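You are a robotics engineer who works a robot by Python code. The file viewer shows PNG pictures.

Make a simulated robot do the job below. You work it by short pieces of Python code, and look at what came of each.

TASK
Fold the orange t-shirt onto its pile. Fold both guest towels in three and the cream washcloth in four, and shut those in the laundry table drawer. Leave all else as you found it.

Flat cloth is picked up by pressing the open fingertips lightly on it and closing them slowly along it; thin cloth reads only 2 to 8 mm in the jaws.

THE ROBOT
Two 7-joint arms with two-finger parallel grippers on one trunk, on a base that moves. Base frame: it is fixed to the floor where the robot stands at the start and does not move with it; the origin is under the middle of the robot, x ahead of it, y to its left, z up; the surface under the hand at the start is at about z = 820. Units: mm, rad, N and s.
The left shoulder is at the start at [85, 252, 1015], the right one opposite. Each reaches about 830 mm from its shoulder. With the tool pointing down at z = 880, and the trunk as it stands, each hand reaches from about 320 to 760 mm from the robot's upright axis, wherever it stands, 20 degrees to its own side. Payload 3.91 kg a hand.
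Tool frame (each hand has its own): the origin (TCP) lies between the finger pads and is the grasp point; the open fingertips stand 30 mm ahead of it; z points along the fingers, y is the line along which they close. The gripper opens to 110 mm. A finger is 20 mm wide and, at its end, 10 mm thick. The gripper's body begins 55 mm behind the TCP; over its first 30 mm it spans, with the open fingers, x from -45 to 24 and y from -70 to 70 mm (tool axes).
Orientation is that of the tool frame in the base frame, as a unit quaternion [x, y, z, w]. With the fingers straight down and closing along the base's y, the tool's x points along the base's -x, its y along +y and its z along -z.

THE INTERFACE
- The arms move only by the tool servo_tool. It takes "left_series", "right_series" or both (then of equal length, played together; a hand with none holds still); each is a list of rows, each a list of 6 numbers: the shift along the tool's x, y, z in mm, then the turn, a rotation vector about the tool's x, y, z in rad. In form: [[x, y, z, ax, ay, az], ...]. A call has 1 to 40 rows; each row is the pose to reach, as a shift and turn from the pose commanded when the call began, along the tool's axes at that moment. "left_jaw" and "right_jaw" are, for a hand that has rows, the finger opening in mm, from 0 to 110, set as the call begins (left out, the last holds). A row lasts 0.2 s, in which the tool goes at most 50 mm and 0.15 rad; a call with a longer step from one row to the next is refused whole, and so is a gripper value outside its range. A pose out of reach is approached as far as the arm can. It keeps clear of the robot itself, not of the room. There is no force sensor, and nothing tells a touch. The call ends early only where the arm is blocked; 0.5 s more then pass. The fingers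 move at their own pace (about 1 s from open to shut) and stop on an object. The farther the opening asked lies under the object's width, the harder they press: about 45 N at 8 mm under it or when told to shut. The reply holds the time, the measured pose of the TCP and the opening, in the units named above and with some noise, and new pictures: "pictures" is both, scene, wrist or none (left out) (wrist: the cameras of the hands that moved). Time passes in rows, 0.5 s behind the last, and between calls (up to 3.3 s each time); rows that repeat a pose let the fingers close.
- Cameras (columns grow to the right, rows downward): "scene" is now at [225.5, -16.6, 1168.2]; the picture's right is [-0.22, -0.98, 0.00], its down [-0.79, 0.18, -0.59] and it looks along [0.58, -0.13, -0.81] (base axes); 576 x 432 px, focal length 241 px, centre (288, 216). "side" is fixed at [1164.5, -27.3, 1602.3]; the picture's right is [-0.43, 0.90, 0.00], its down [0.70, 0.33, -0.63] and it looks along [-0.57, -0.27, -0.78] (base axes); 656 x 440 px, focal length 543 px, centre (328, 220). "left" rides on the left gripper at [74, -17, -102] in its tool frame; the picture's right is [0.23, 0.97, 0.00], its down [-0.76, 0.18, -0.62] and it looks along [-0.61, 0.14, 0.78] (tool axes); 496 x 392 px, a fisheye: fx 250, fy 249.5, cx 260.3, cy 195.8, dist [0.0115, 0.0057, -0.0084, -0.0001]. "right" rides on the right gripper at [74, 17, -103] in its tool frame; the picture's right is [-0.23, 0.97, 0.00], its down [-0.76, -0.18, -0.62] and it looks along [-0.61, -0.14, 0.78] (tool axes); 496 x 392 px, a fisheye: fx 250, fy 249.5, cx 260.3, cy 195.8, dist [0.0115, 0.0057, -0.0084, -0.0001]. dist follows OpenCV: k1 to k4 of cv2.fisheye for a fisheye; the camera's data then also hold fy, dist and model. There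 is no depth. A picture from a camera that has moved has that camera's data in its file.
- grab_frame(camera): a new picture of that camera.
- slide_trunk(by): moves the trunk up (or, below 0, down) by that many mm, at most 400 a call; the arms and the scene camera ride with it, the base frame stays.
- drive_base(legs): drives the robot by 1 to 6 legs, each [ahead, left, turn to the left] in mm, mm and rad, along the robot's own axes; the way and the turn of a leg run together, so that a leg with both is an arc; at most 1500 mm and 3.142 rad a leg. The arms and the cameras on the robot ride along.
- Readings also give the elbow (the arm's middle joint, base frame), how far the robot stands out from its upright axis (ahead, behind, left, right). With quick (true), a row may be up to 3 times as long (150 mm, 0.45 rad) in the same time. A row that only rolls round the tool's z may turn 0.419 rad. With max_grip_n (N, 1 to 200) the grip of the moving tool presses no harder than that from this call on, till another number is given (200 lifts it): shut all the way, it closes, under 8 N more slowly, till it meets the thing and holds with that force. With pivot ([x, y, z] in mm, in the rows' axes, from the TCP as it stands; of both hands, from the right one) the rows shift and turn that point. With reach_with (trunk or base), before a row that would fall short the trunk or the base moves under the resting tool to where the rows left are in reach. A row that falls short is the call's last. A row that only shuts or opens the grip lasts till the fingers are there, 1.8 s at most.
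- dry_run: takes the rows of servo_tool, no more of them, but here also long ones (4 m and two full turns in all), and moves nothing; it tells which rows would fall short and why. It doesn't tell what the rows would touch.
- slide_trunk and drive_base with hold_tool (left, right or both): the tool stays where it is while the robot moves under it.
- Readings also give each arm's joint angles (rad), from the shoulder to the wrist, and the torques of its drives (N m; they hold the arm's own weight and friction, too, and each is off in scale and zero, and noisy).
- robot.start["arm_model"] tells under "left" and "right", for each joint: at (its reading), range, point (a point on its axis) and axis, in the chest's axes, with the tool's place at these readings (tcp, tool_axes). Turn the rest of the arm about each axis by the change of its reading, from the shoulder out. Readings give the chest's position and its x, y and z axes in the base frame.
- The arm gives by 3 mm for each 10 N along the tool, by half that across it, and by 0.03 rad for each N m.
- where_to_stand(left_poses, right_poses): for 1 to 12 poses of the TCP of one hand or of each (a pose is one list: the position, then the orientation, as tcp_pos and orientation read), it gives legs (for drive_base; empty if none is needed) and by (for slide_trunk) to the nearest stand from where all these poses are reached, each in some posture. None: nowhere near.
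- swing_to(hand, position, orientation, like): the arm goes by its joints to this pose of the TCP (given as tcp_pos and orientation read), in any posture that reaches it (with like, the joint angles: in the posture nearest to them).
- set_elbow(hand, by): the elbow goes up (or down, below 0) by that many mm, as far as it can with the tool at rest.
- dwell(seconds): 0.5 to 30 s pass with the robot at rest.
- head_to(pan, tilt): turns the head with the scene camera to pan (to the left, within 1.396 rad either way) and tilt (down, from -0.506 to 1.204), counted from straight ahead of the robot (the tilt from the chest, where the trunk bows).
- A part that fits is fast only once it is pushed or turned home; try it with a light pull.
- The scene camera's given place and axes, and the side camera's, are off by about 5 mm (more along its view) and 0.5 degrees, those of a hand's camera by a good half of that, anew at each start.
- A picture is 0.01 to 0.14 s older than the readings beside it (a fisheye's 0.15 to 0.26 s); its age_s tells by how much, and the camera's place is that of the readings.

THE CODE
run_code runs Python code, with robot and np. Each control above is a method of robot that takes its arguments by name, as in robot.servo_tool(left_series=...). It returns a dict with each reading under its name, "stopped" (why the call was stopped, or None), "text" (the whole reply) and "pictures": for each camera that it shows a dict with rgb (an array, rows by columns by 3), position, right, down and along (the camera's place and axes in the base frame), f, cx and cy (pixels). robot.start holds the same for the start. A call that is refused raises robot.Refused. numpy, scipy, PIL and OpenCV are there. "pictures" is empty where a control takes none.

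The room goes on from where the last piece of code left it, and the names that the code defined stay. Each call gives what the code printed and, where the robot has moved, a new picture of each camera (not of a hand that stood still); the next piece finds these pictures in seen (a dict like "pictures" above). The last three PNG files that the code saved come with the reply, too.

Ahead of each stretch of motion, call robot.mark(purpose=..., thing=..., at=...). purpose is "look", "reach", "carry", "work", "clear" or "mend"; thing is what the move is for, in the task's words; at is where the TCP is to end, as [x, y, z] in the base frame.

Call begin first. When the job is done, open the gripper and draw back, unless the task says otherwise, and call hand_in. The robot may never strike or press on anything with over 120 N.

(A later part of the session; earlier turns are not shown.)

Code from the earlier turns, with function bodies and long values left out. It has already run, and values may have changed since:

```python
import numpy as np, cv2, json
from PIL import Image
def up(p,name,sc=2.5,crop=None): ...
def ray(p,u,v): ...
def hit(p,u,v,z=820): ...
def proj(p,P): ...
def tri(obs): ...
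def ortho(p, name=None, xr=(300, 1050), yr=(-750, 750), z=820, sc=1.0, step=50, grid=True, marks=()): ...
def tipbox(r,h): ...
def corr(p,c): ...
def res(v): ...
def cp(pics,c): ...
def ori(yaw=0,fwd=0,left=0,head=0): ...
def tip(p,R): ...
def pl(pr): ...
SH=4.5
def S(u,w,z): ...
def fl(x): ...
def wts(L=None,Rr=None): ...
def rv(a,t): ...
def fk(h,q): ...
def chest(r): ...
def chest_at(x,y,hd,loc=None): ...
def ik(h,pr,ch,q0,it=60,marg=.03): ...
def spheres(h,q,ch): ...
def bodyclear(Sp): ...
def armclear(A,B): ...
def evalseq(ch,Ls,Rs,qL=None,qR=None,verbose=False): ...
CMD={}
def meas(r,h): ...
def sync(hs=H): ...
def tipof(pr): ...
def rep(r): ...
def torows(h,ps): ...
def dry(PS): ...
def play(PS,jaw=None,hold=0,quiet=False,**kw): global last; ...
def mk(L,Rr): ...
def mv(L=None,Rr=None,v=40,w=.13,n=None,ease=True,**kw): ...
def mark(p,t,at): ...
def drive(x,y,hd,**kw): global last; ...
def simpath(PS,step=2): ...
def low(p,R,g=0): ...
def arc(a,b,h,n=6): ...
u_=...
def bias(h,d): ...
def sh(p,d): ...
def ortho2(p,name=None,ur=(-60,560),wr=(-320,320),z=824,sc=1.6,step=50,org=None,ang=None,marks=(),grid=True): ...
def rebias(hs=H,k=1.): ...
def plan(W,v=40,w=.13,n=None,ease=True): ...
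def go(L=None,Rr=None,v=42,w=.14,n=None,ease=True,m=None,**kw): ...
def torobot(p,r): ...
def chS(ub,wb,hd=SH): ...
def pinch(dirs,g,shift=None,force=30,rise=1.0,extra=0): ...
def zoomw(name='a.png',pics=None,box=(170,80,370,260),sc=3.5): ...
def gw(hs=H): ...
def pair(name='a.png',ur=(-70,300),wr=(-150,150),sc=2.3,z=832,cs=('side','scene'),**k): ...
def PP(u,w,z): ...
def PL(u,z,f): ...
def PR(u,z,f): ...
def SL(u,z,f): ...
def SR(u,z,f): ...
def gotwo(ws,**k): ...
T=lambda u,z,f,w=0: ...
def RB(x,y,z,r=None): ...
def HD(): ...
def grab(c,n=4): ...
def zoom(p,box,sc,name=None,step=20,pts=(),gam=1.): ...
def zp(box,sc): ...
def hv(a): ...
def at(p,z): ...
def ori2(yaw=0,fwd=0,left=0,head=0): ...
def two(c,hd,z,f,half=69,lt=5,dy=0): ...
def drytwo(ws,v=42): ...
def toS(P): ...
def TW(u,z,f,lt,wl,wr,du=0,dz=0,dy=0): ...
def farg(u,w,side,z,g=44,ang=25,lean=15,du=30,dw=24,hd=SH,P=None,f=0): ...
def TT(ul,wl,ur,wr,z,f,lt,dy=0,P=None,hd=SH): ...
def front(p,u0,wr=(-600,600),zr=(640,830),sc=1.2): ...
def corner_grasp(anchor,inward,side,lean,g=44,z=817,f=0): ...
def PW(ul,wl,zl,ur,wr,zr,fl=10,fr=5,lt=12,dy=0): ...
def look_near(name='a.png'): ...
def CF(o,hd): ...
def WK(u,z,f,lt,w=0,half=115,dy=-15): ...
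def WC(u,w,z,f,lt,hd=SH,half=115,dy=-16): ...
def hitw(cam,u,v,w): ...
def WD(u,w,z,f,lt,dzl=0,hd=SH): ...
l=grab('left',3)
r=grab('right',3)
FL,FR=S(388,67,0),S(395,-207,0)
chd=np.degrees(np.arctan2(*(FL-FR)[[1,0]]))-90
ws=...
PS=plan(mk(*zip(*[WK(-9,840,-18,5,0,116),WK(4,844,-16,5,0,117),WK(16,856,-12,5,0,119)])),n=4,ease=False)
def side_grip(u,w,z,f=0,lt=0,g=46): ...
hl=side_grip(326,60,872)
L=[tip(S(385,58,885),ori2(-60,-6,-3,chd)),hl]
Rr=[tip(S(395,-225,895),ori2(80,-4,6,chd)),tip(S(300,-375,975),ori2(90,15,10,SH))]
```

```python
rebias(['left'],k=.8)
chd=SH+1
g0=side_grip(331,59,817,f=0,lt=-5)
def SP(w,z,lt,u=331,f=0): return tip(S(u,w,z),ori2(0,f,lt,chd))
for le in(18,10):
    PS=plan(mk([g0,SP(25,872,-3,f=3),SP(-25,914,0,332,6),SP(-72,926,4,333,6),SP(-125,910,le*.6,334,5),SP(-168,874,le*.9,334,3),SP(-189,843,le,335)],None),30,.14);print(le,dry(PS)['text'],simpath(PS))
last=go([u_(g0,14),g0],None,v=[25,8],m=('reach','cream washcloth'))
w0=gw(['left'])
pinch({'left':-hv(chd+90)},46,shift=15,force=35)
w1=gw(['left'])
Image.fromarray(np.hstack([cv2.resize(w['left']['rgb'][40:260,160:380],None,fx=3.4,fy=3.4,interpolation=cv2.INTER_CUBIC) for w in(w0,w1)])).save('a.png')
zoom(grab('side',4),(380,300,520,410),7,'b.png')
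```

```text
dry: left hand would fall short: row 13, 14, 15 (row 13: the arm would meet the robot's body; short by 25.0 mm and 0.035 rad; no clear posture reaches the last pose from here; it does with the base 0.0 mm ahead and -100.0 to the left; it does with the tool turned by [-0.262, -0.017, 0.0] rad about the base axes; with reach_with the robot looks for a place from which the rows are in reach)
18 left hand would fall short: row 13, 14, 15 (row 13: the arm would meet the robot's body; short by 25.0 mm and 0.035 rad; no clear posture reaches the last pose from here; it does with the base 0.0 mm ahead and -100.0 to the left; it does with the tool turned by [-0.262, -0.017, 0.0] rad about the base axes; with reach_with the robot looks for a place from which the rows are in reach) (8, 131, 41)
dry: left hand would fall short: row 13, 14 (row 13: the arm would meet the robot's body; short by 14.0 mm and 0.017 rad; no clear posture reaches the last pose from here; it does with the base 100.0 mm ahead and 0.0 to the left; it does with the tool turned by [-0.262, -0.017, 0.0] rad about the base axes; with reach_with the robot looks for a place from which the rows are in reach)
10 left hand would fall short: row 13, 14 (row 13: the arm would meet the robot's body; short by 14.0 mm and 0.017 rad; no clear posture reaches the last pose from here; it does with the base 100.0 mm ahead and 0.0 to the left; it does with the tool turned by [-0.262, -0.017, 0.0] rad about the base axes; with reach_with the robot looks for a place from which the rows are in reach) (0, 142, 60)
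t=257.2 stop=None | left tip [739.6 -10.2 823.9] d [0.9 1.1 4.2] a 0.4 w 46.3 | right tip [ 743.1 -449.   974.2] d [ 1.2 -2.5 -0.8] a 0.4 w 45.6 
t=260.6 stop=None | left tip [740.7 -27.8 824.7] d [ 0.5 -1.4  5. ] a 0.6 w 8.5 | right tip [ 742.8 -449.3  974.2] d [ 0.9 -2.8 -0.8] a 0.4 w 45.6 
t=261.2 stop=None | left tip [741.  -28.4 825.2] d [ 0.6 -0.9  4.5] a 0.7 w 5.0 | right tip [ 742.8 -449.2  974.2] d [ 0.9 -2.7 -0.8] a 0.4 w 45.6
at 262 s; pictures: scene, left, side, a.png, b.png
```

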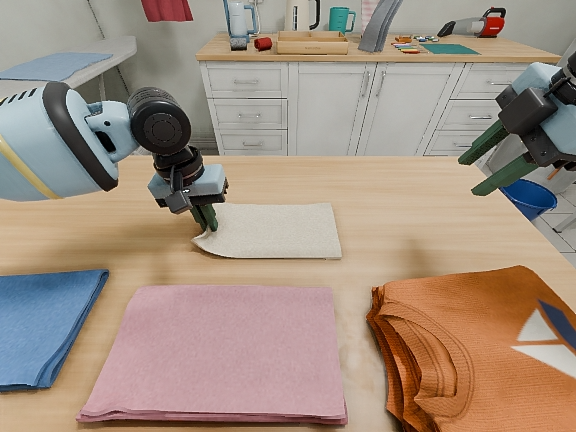

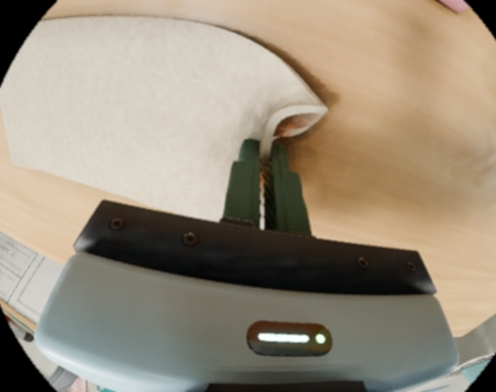

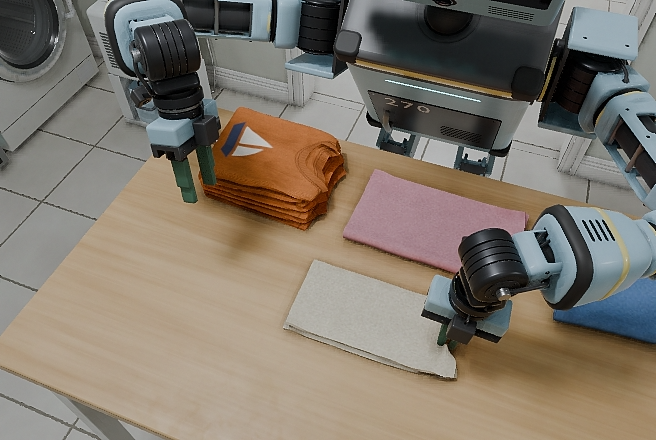

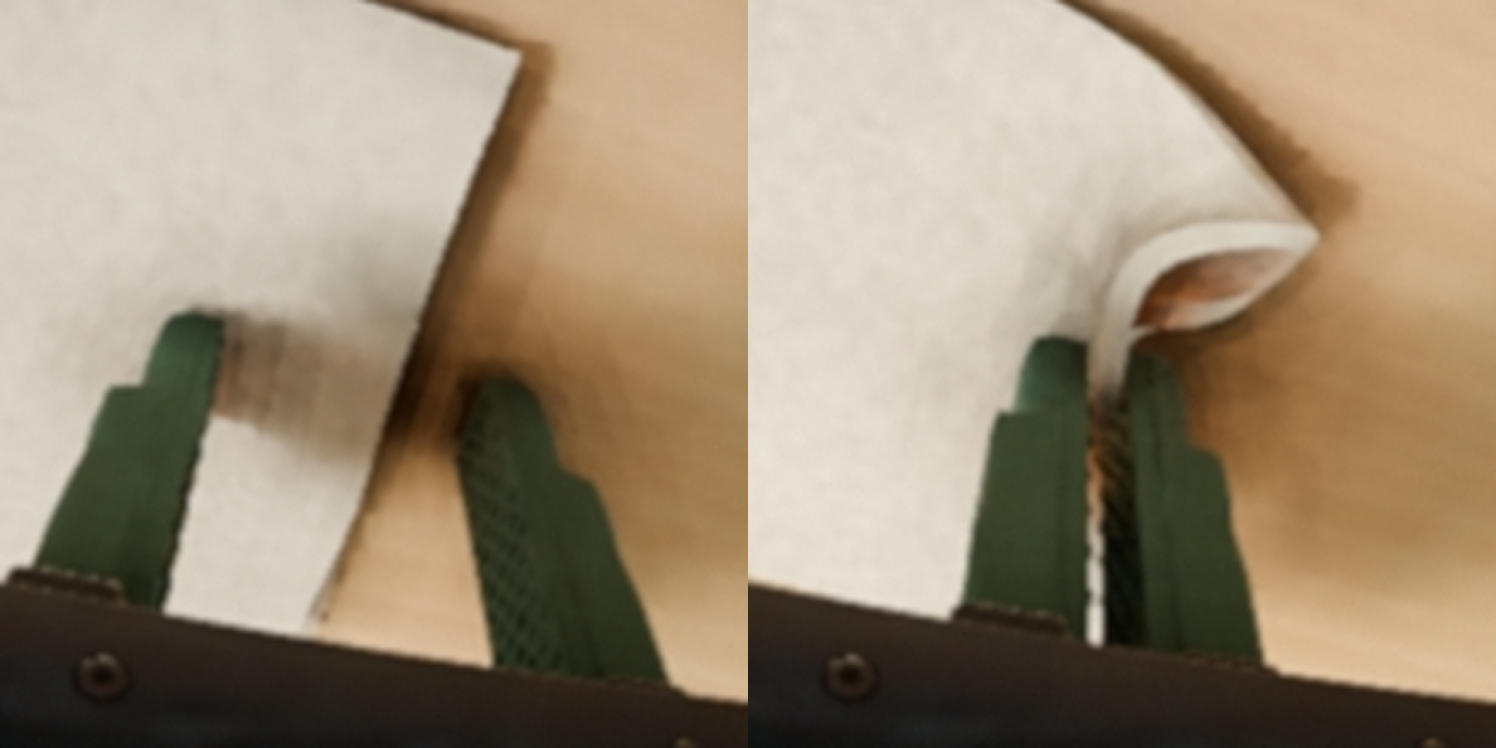

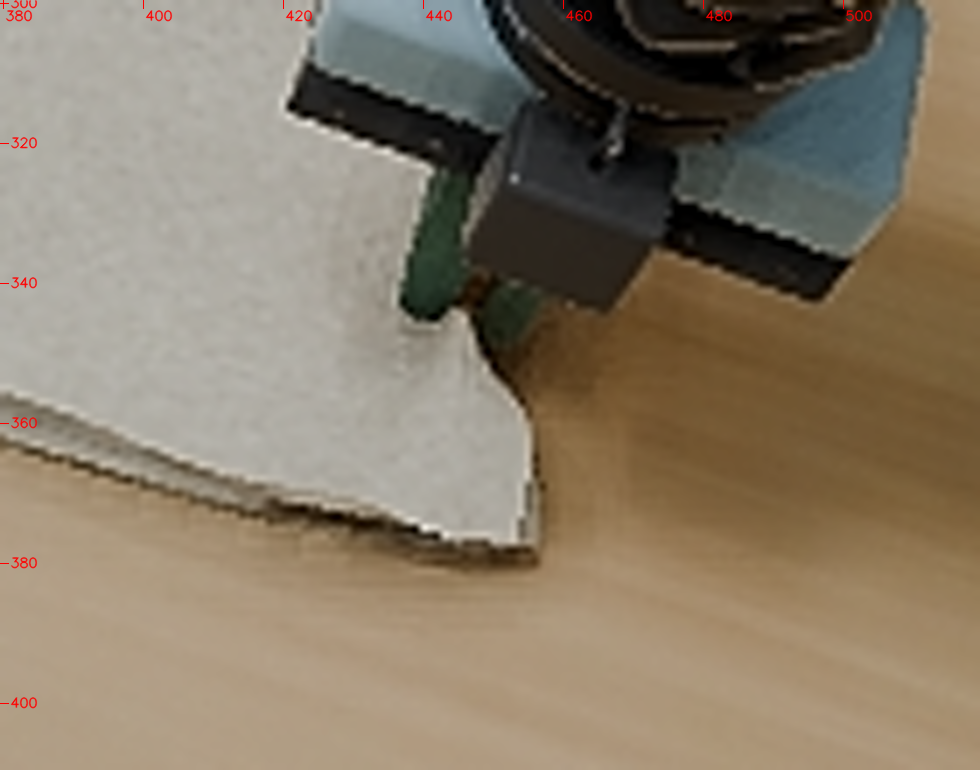

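```python
for le,fe in [(5,0),(0,0),(5,10),(10,12),(10,20),(15,20),(0,8),(-4,0)]:
    PS=plan(mk([SP(25,872,-4,f=3),SP(-25,914,-3,332,6),SP(-72,926,0,333,max(6,fe*.7)),SP(-125,910,le*.6,334,max(5,fe)),SP(-168,874,le*.9,334,max(3,fe)),SP(-189,843,le,335,fe),SP(-215,852,le,335,fe)],None),30,.14)
    r=robot.dry_run(left_series=torows('left',PS['left']));print(le,fe,len(PS['left']),r['text'][:150],simpath(PS))
```

```text
5 0 13 left hand would fall short: row 12, 13 (row 12: the arm would meet the robot's body; short by 10.0 mm and 0.0 rad; no clear posture reaches the last p (0, 138, 52)
0 0 13 every row is in reach (0, 146, 68)
5 10 13 every row is in reach (0, 140, 36)
10 12 13 left hand would fall short: row 13 (row 13: the arm would meet the robot's body; short by 15.0 mm and 0.0 rad; no clear posture reaches the last pose  (0, 133, 18)
10 20 13 left hand would fall short: row 13 (row 13: the arm would meet the robot's body; short by 7.0 mm and 0.0 rad; the last pose is in reach with the trunk (0, 132, 18)
15 20 14 left hand would fall short: row 13, 14 (row 13: the arm would meet the robot's body; short by 10.0 mm and 0.0 rad; no clear posture reaches the last p (0, 125, 3)
0 8 13 every row is in reach (0, 146, 56)
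-4 0 13 every row is in reach (0, 151, 82)
at 262 s; pictures: scene, side
```

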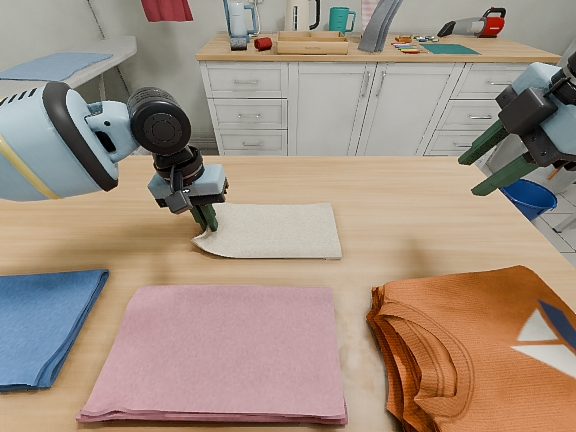

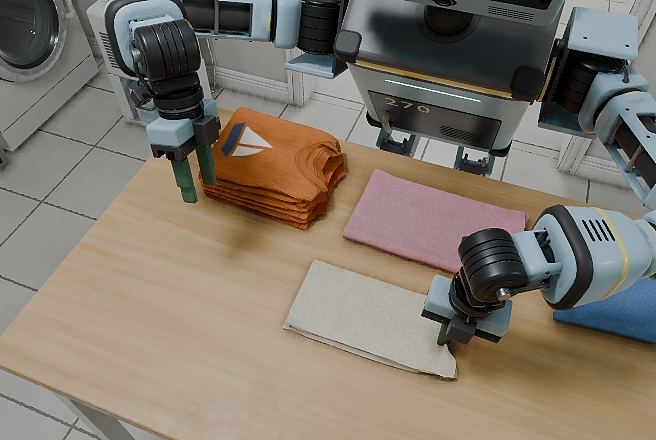

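```python
print(toS(tipof(CMD['left'])))
last=go([SP(24,868,-4,f=2),SP(-22,910,-3,332,4),SP(-72,924,0,333,4),SP(-124,910,1,333,3),SP(-162,880,2,333,2),SP(-177,857,2,333,1)],None,v=28,m=('work','cream washcloth'))
pair('b.png',ur=(220,440),wr=(-260,40),sc=2.5,z=830)
zoomw('a.png',gw(['left']),box=(60,0,460,270),sc=3)
zoom(grab('side',4),(260,240,400,380),6,'c.png')
```

```text
[331.3  43.  820.7]
t=264.3 stop=None | left tip [ 757.9 -246.5  857.7] d [-1.4  0.   0.7] a 0.5 w 4.8 | right tip [ 743.4 -448.9  974.1] d [ 1.5 -2.4 -0.9] a 0.5 w 45.6
at 264 s; pictures: scene, left, side, b.png, a.png, c.png
```

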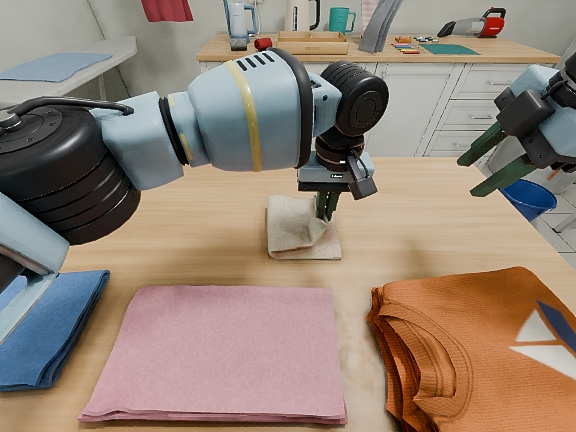

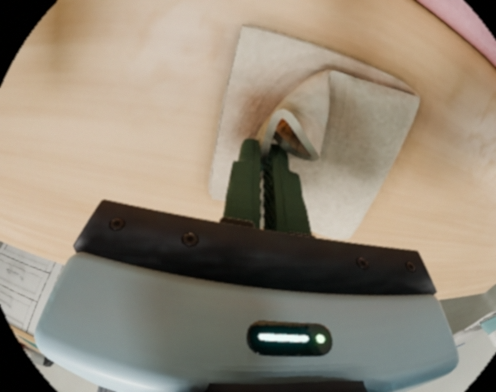

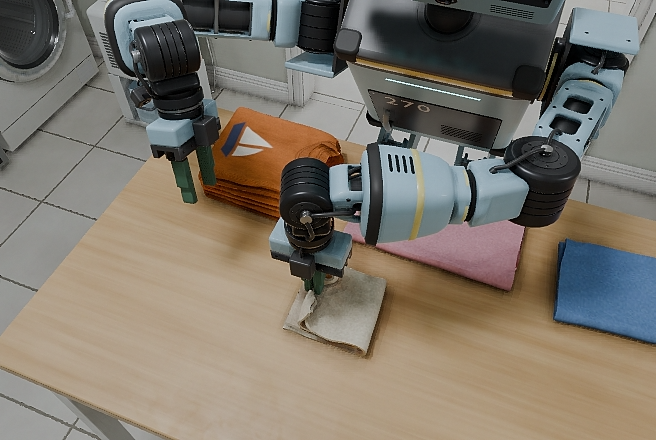

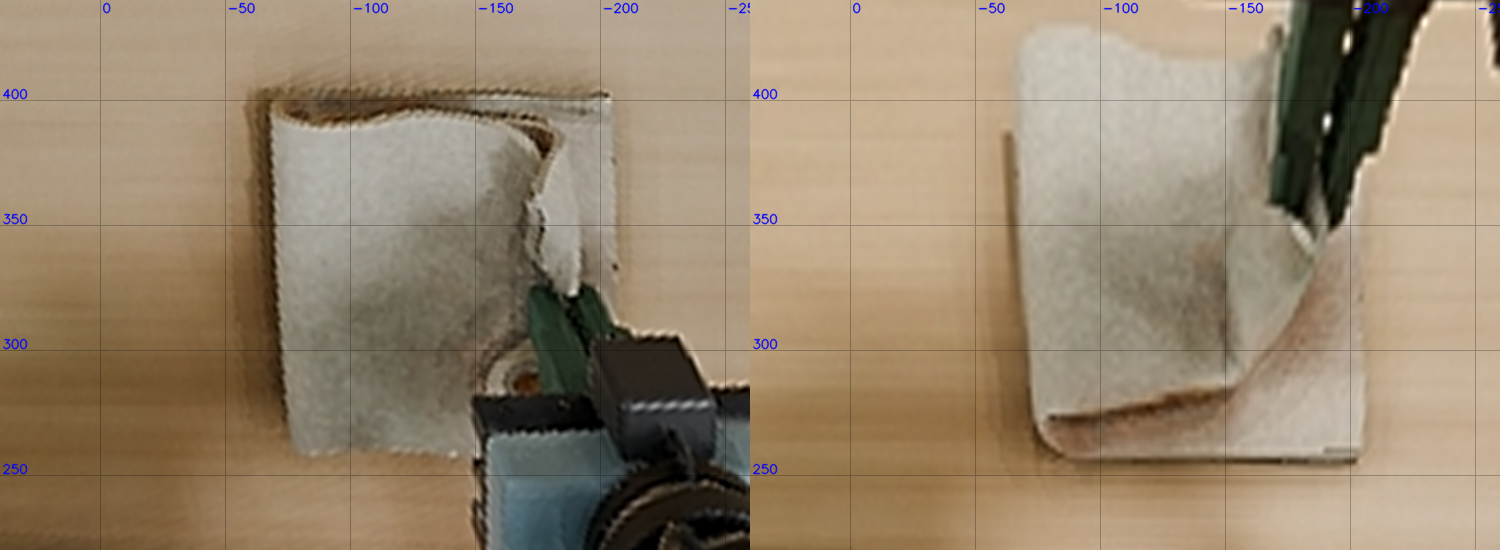

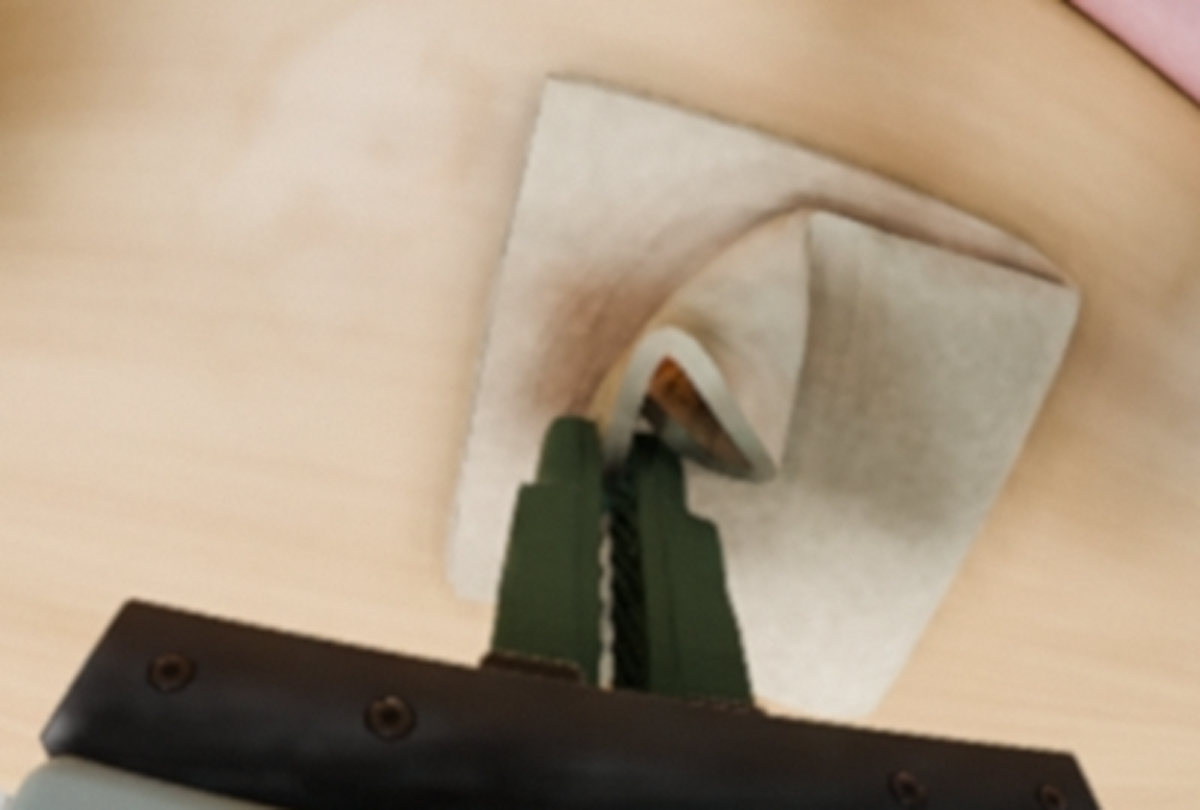

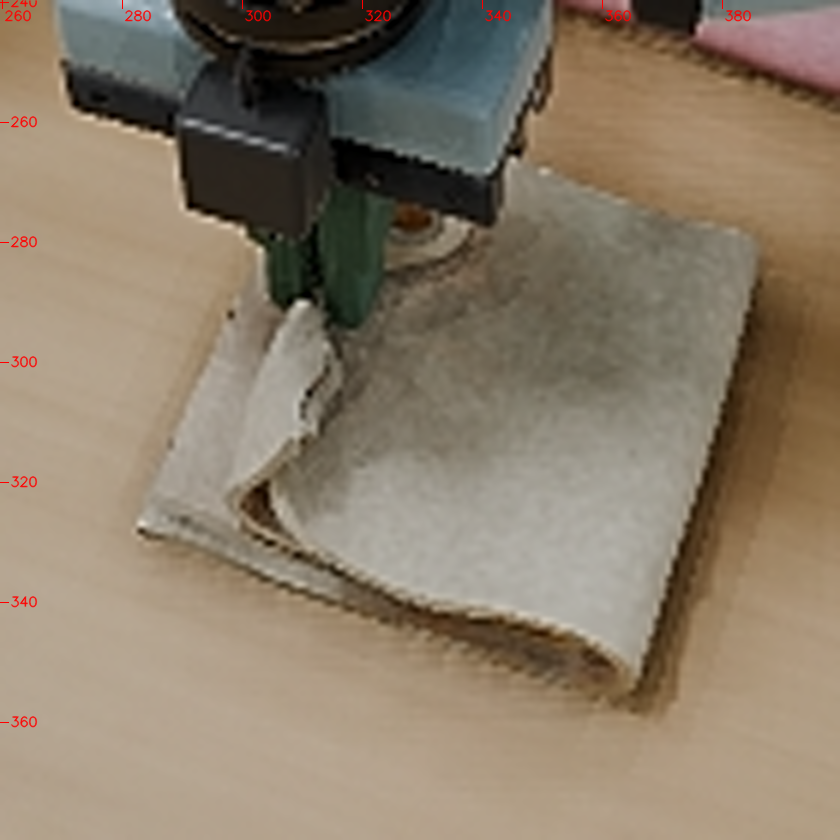

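```python
last=go([SP(-186,843,5,333,6)],None,n=2,m=('work','cream washcloth'))
w0=gw(['left'])
mark('clear','cream washcloth',SP(-222,856,1,333,6)[0])
PS=plan(mk([SP(-184,846,5,333,6),SP(-200,846,4,333,7),SP(-218,850,2,333,7)],None),n=4,ease=False);print(dry(PS)['text'])
last=play(PS,jaw=46)
pair('b.png',ur=(220,440),wr=(-260,40),sc=2.5,z=830)
w1=gw(['left'])
Image.fromarray(np.hstack([cv2.resize(w['left']['rgb'][0:260,180:460],None,fx=2.8,fy=2.8,interpolation=cv2.INTER_CUBIC) for w in(w0,w1)])).save('a.png')
zoom(grab('side',4),(260,240,400,380),6,'c.png')
```

```text
t=265.3 stop=None | left tip [ 761.3 -255.3  845. ] d [1.4 0.1 2. ] a 0.2 w 4.8 | right tip [ 743.4 -448.7  974.1] d [ 1.5 -2.2 -0.9] a 0.5 w 45.6 
dry: every row is in reach
every row is in reach
t=266.4 stop=None | left tip [ 761.8 -287.5  850.2] d [-0.4 -0.3  0.1] a 0.4 w 46.2 | right tip [ 743.4 -449.   974. ] d [ 1.5 -2.5 -1. ] a 0.5 w 45.6
at 266 s; pictures: scene, left, side, b.png, a.png, c.png
```

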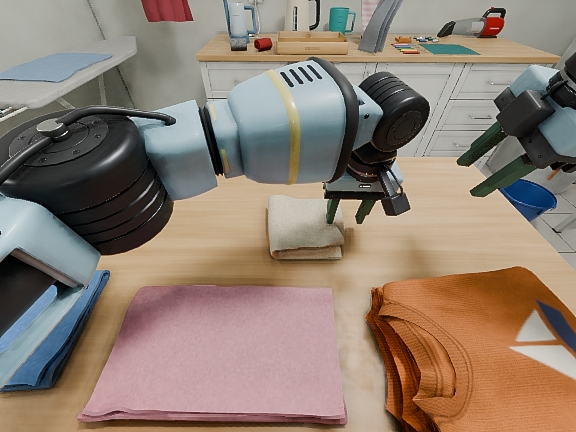

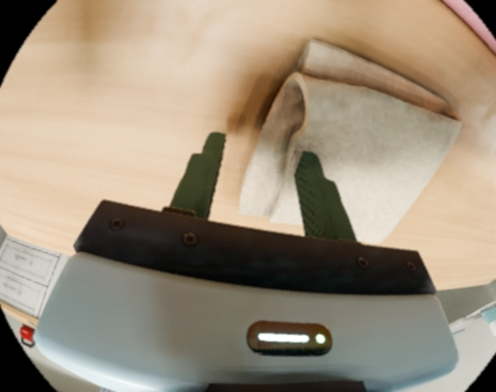

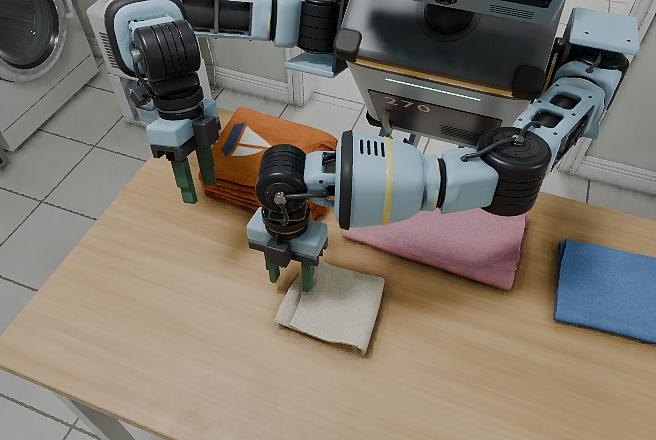

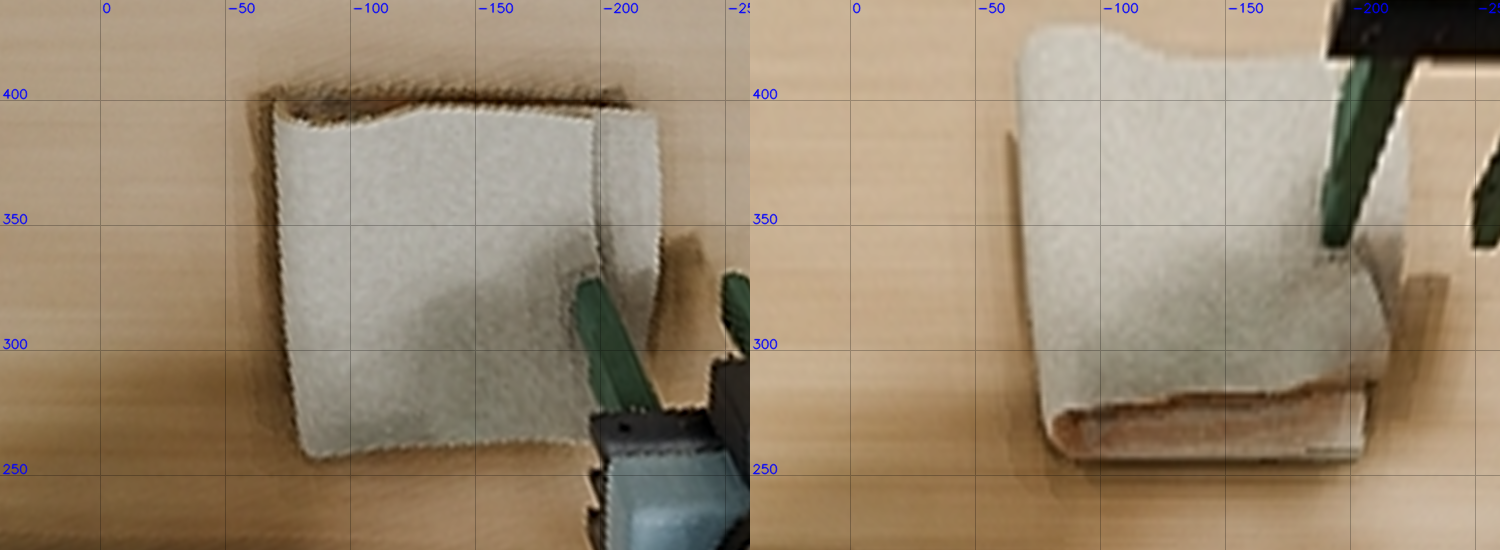

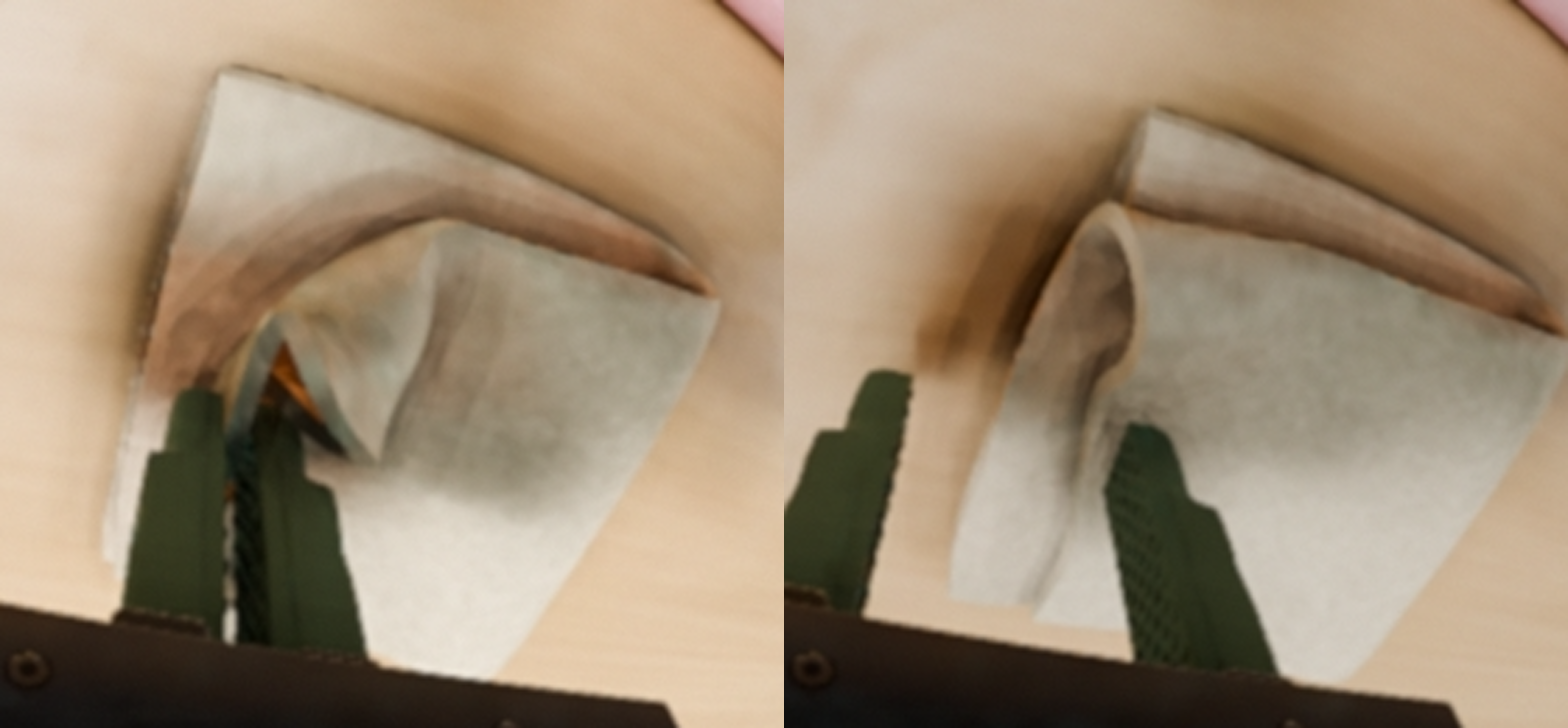

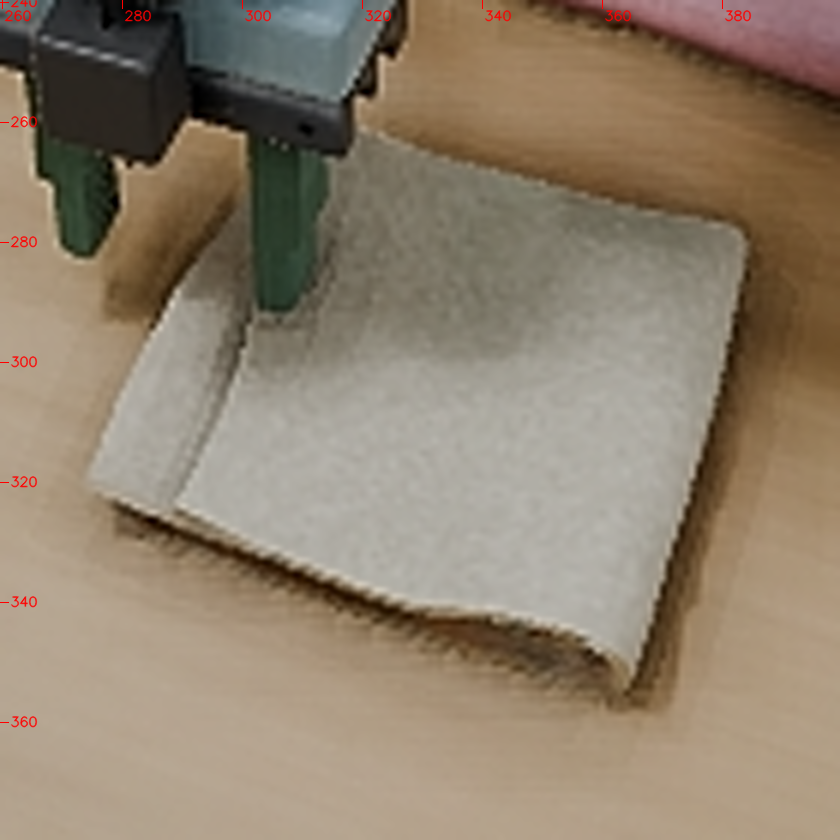

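```python
print(last['text'][-900:])
gw_=low(S(281,-146,817),ori2(90,5,2,SH+1),64)
L=[SP(-205,890,0,330,7),tip(S(300,-40,945),ori2(-20,12,-8,SH)),tip(S(215,150,950),ori2(-60,22,-5,SH))]
Rr=[tip(S(299,-378,972),ori2(90,15,10,SH)),tip(S(290,-310,945),ori2(90,11,8,SH)),u_(gw_,62)]
mark('reach','cream washcloth',Rr[-1][0])
last=go(L,Rr,jaw={'right':64},m=None)
pair('b.png',ur=(220,440),wr=(-260,40),sc=2.5,z=830)
zoomw('a.png',gw(['right']),box=(60,0,460,270),sc=3)
ps=grab('side',6);pc=grab('scene',6)
zoom(ps,(260,240,400,380),6,'c.png')
```

```text
[758.3, -289.1, 879.9]
left_orientation: [-0.049, 0.997, 0.024, 0.06]
left_width: 46.2
left_joint angles: [2.297, -0.216, -1.599, 1.028, 1.573, -1.588, 1.253]
left_joint torques: [10.57, 3.65, 4.77, -2.42, -0.35, -0.27, 0.06]
left_elbow: [584.3, -32.3, 1058.2]
right_tcp_pos: [736.0, -454.8, 1002.5]
right_orientation: [0.731, -0.664, 0.027, -0.156]
right_width: 45.6
right_joint angles: [2.55, 1.063, -1.538, 1.915, 1.775, -1.543, -0.7]
right_joint torques: [13.51, -3.34, 7.05, -2.05, -0.15, 0.31, -0.11]
right_elbow: [499.0, -717.5, 1090.2]
left joints allow a turn about the tool's z of: [4.189, -1.745]
trunk travel left (down, up): [-282.0, 233.0]
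robot x, y, heading: [201.9, -216.4, 0.084]
stands out: [588.0, 318.0, 317.0, 597.0]
chest position: [267.8, -207.8, 1033.5]
chest axes: [[0.8206, 0.0685, -0.5675], [-0.0831, 0.9965, 0.0], [0.5655, 0.0471, 0.8234]]
head pan, tilt: [-0.002, 0.798]
t=269.3 stop=None | left tip [614.5  70.2 949.7] d [-1.4 -0.  -0.3] a 0.2 w 46.2 | right tip [ 706.  -219.4  882.4] d [ 1.   0.3 -0.4] a 0.5 w 64.5
at 269 s; pictures: scene, right, left, side, b.png, a.png, c.png
```

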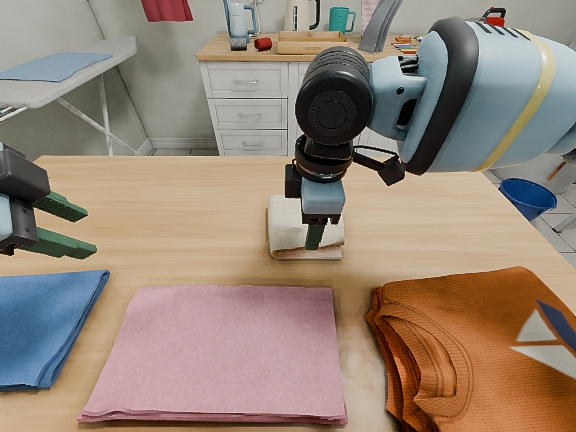

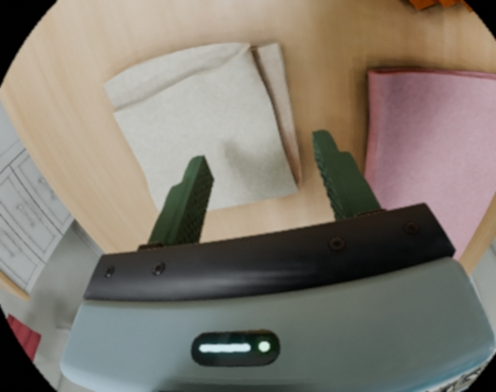

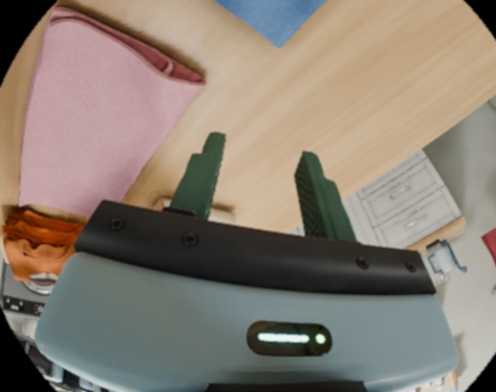

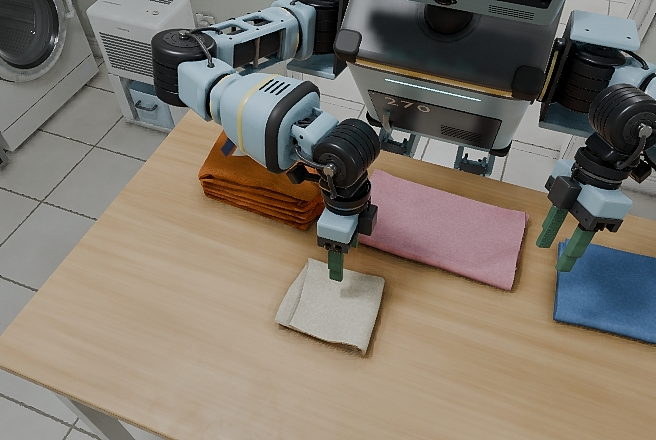

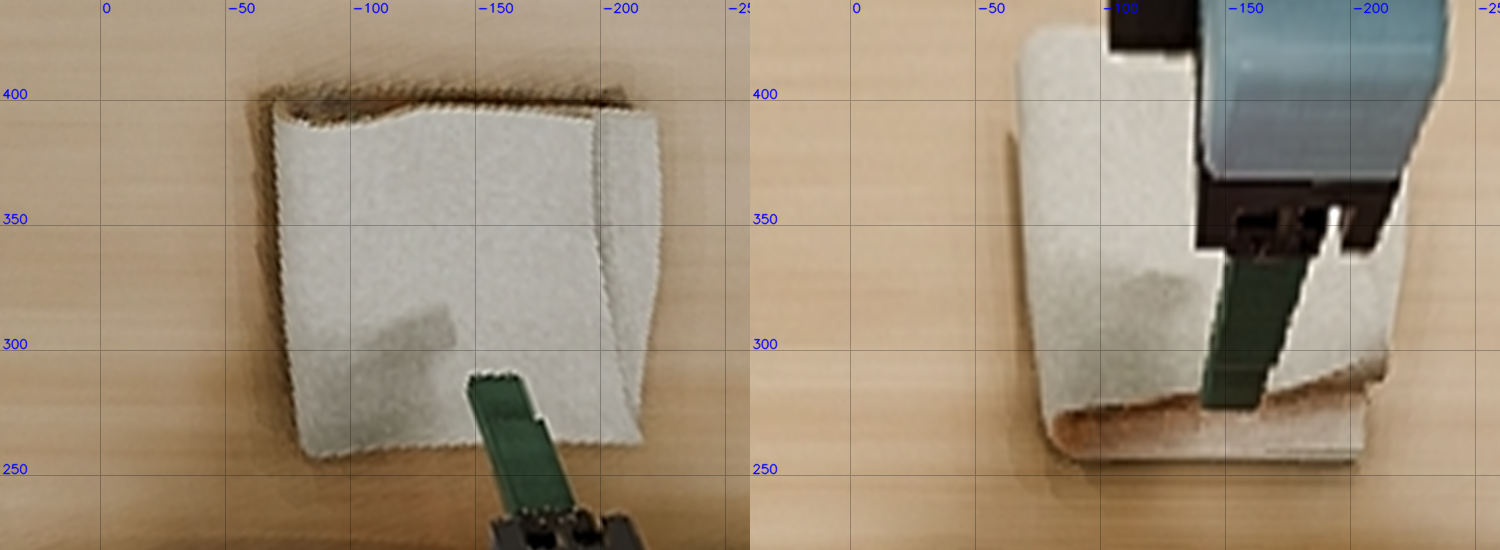

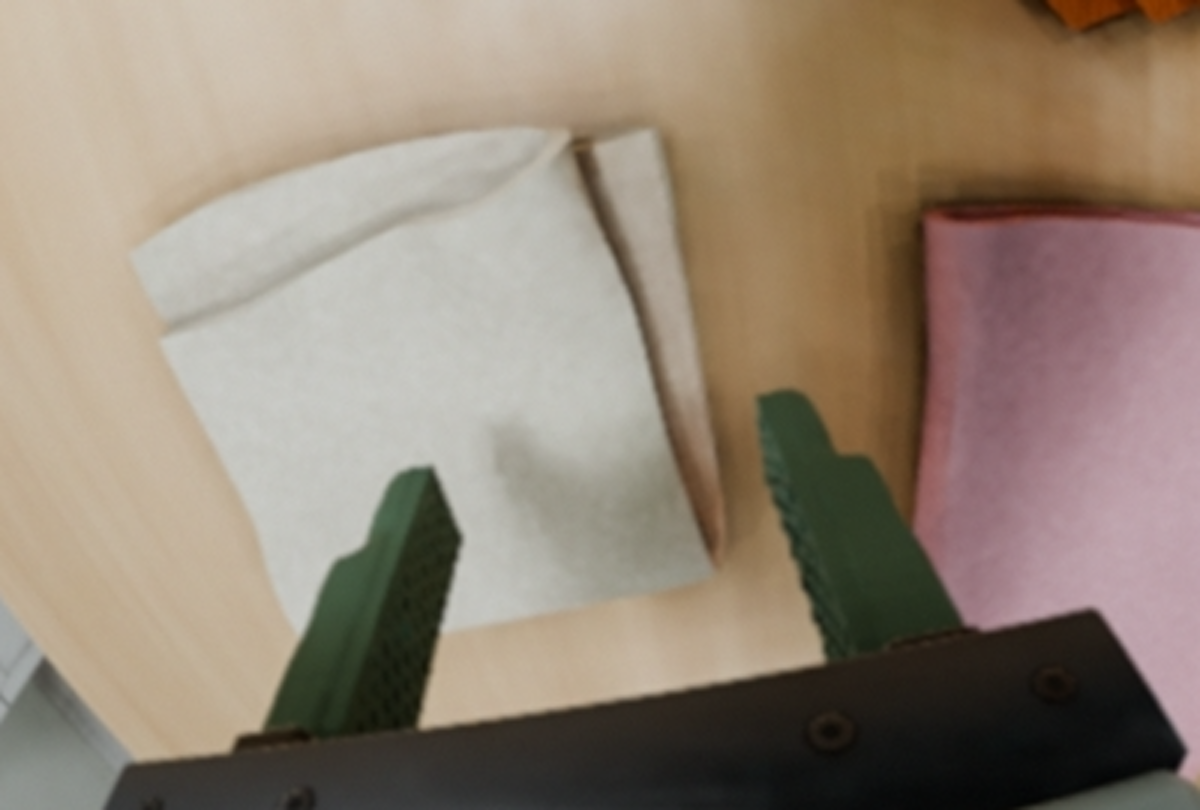

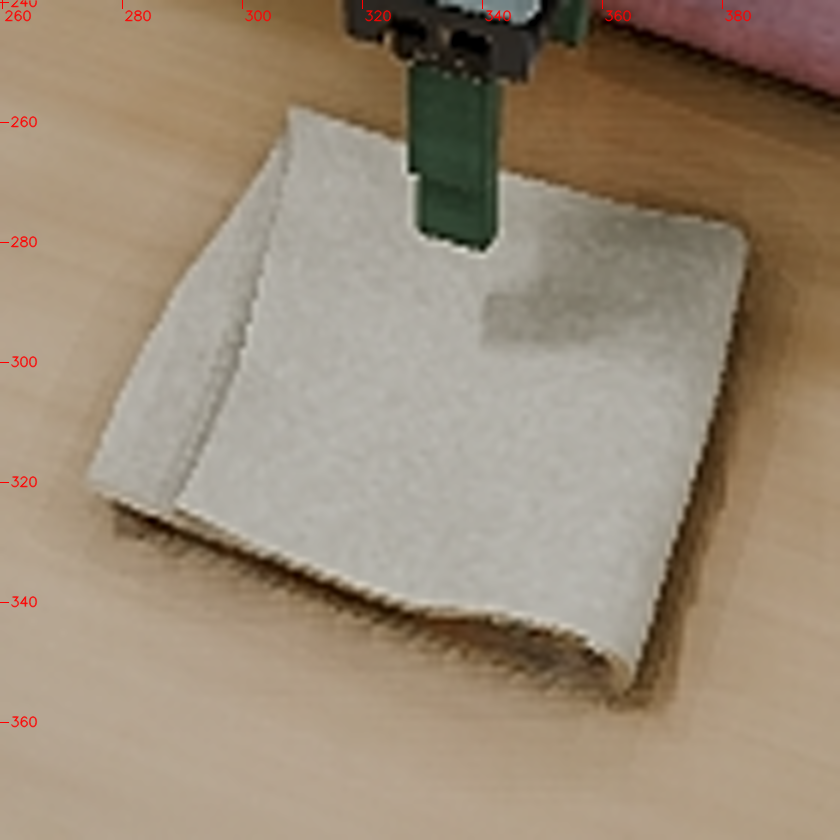

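```python
r=grab('right',6)
for nm,a,b in [('top near right',(250.7,44),(308.5,257.5)),('inner far right',(104,85),(274.5,319.5)),('top far right',(114,113),(289,324)),('spine near',(298,190),(383,278))]:
    t=tri([(r,*a),(ps,*b)]);print(nm,toS(t[0]).round(),t[1])
print('bottom near right',toS(hit(r,278,43,824)).round(),'bottom near left',toS(hit(r,301,175,825)).round())
```

```text
top near right [ 276. -209.  850.] [0.8, 0.8]
inner far right [ 398. -216.  840.] [2.0, 2.0]
top far right [ 398. -191.  843.] [2.1, 2.1]
spine near [264. -82. 840.] [0.2, 0.2]
bottom near right [ 260. -203.  824.] bottom near left [260. -86. 825.]
at 269 s; pictures: none, as the robot has not moved
```

```python
rebias(['right'],k=.8)
gw_=low(S(284,-146,817),ori2(90,7,1,SH+1),64)
last=go(None,[u_(gw_,22),gw_],v=[25,9],m=('reach','cream washcloth'))
w0=gw(['right'])
pinch({'right':hv(SH+1)+np.array([0,0,-.1])},60,shift=21,force=40,rise=0)
w1=gw(['right'])
Image.fromarray(np.hstack([cv2.resize(w['right']['rgb'][20:260,110:370],None,fx=3,fy=3,interpolation=cv2.INTER_CUBIC) for w in(w0,w1)])).save('a.png')
zoom(grab('side',4),(260,240,400,380),6,'c.png');zoom(grab('scene',4),(250,180,370,280),7,'b.png')
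```

```text
t=270.6 stop=None | left tip [613.4  70.4 950.8] d [-2.4  0.2  0.8] a 0.4 w 46.2 | right tip [ 708.8 -218.2  826.8] d [0.6 1.1 4.7] a 0.8 w 64.6 
t=274.7 stop=None | left tip [613.5  70.8 951.2] d [-2.4  0.6  1.2] a 0.4 w 46.2 | right tip [ 727.3 -217.2  827.6] d [-1.9  0.   7.6] a 1.2 w 22.9 
t=275.6 stop=None | left tip [613.4  70.6 951.1] d [-2.5  0.4  1.1] a 0.4 w 46.2 | right tip [ 728.8 -218.3  829.6] d [-1.3 -1.2  9.7] a 0.9 w 14.5
at 276 s; pictures: scene, right, side, a.png, c.png, b.png
```

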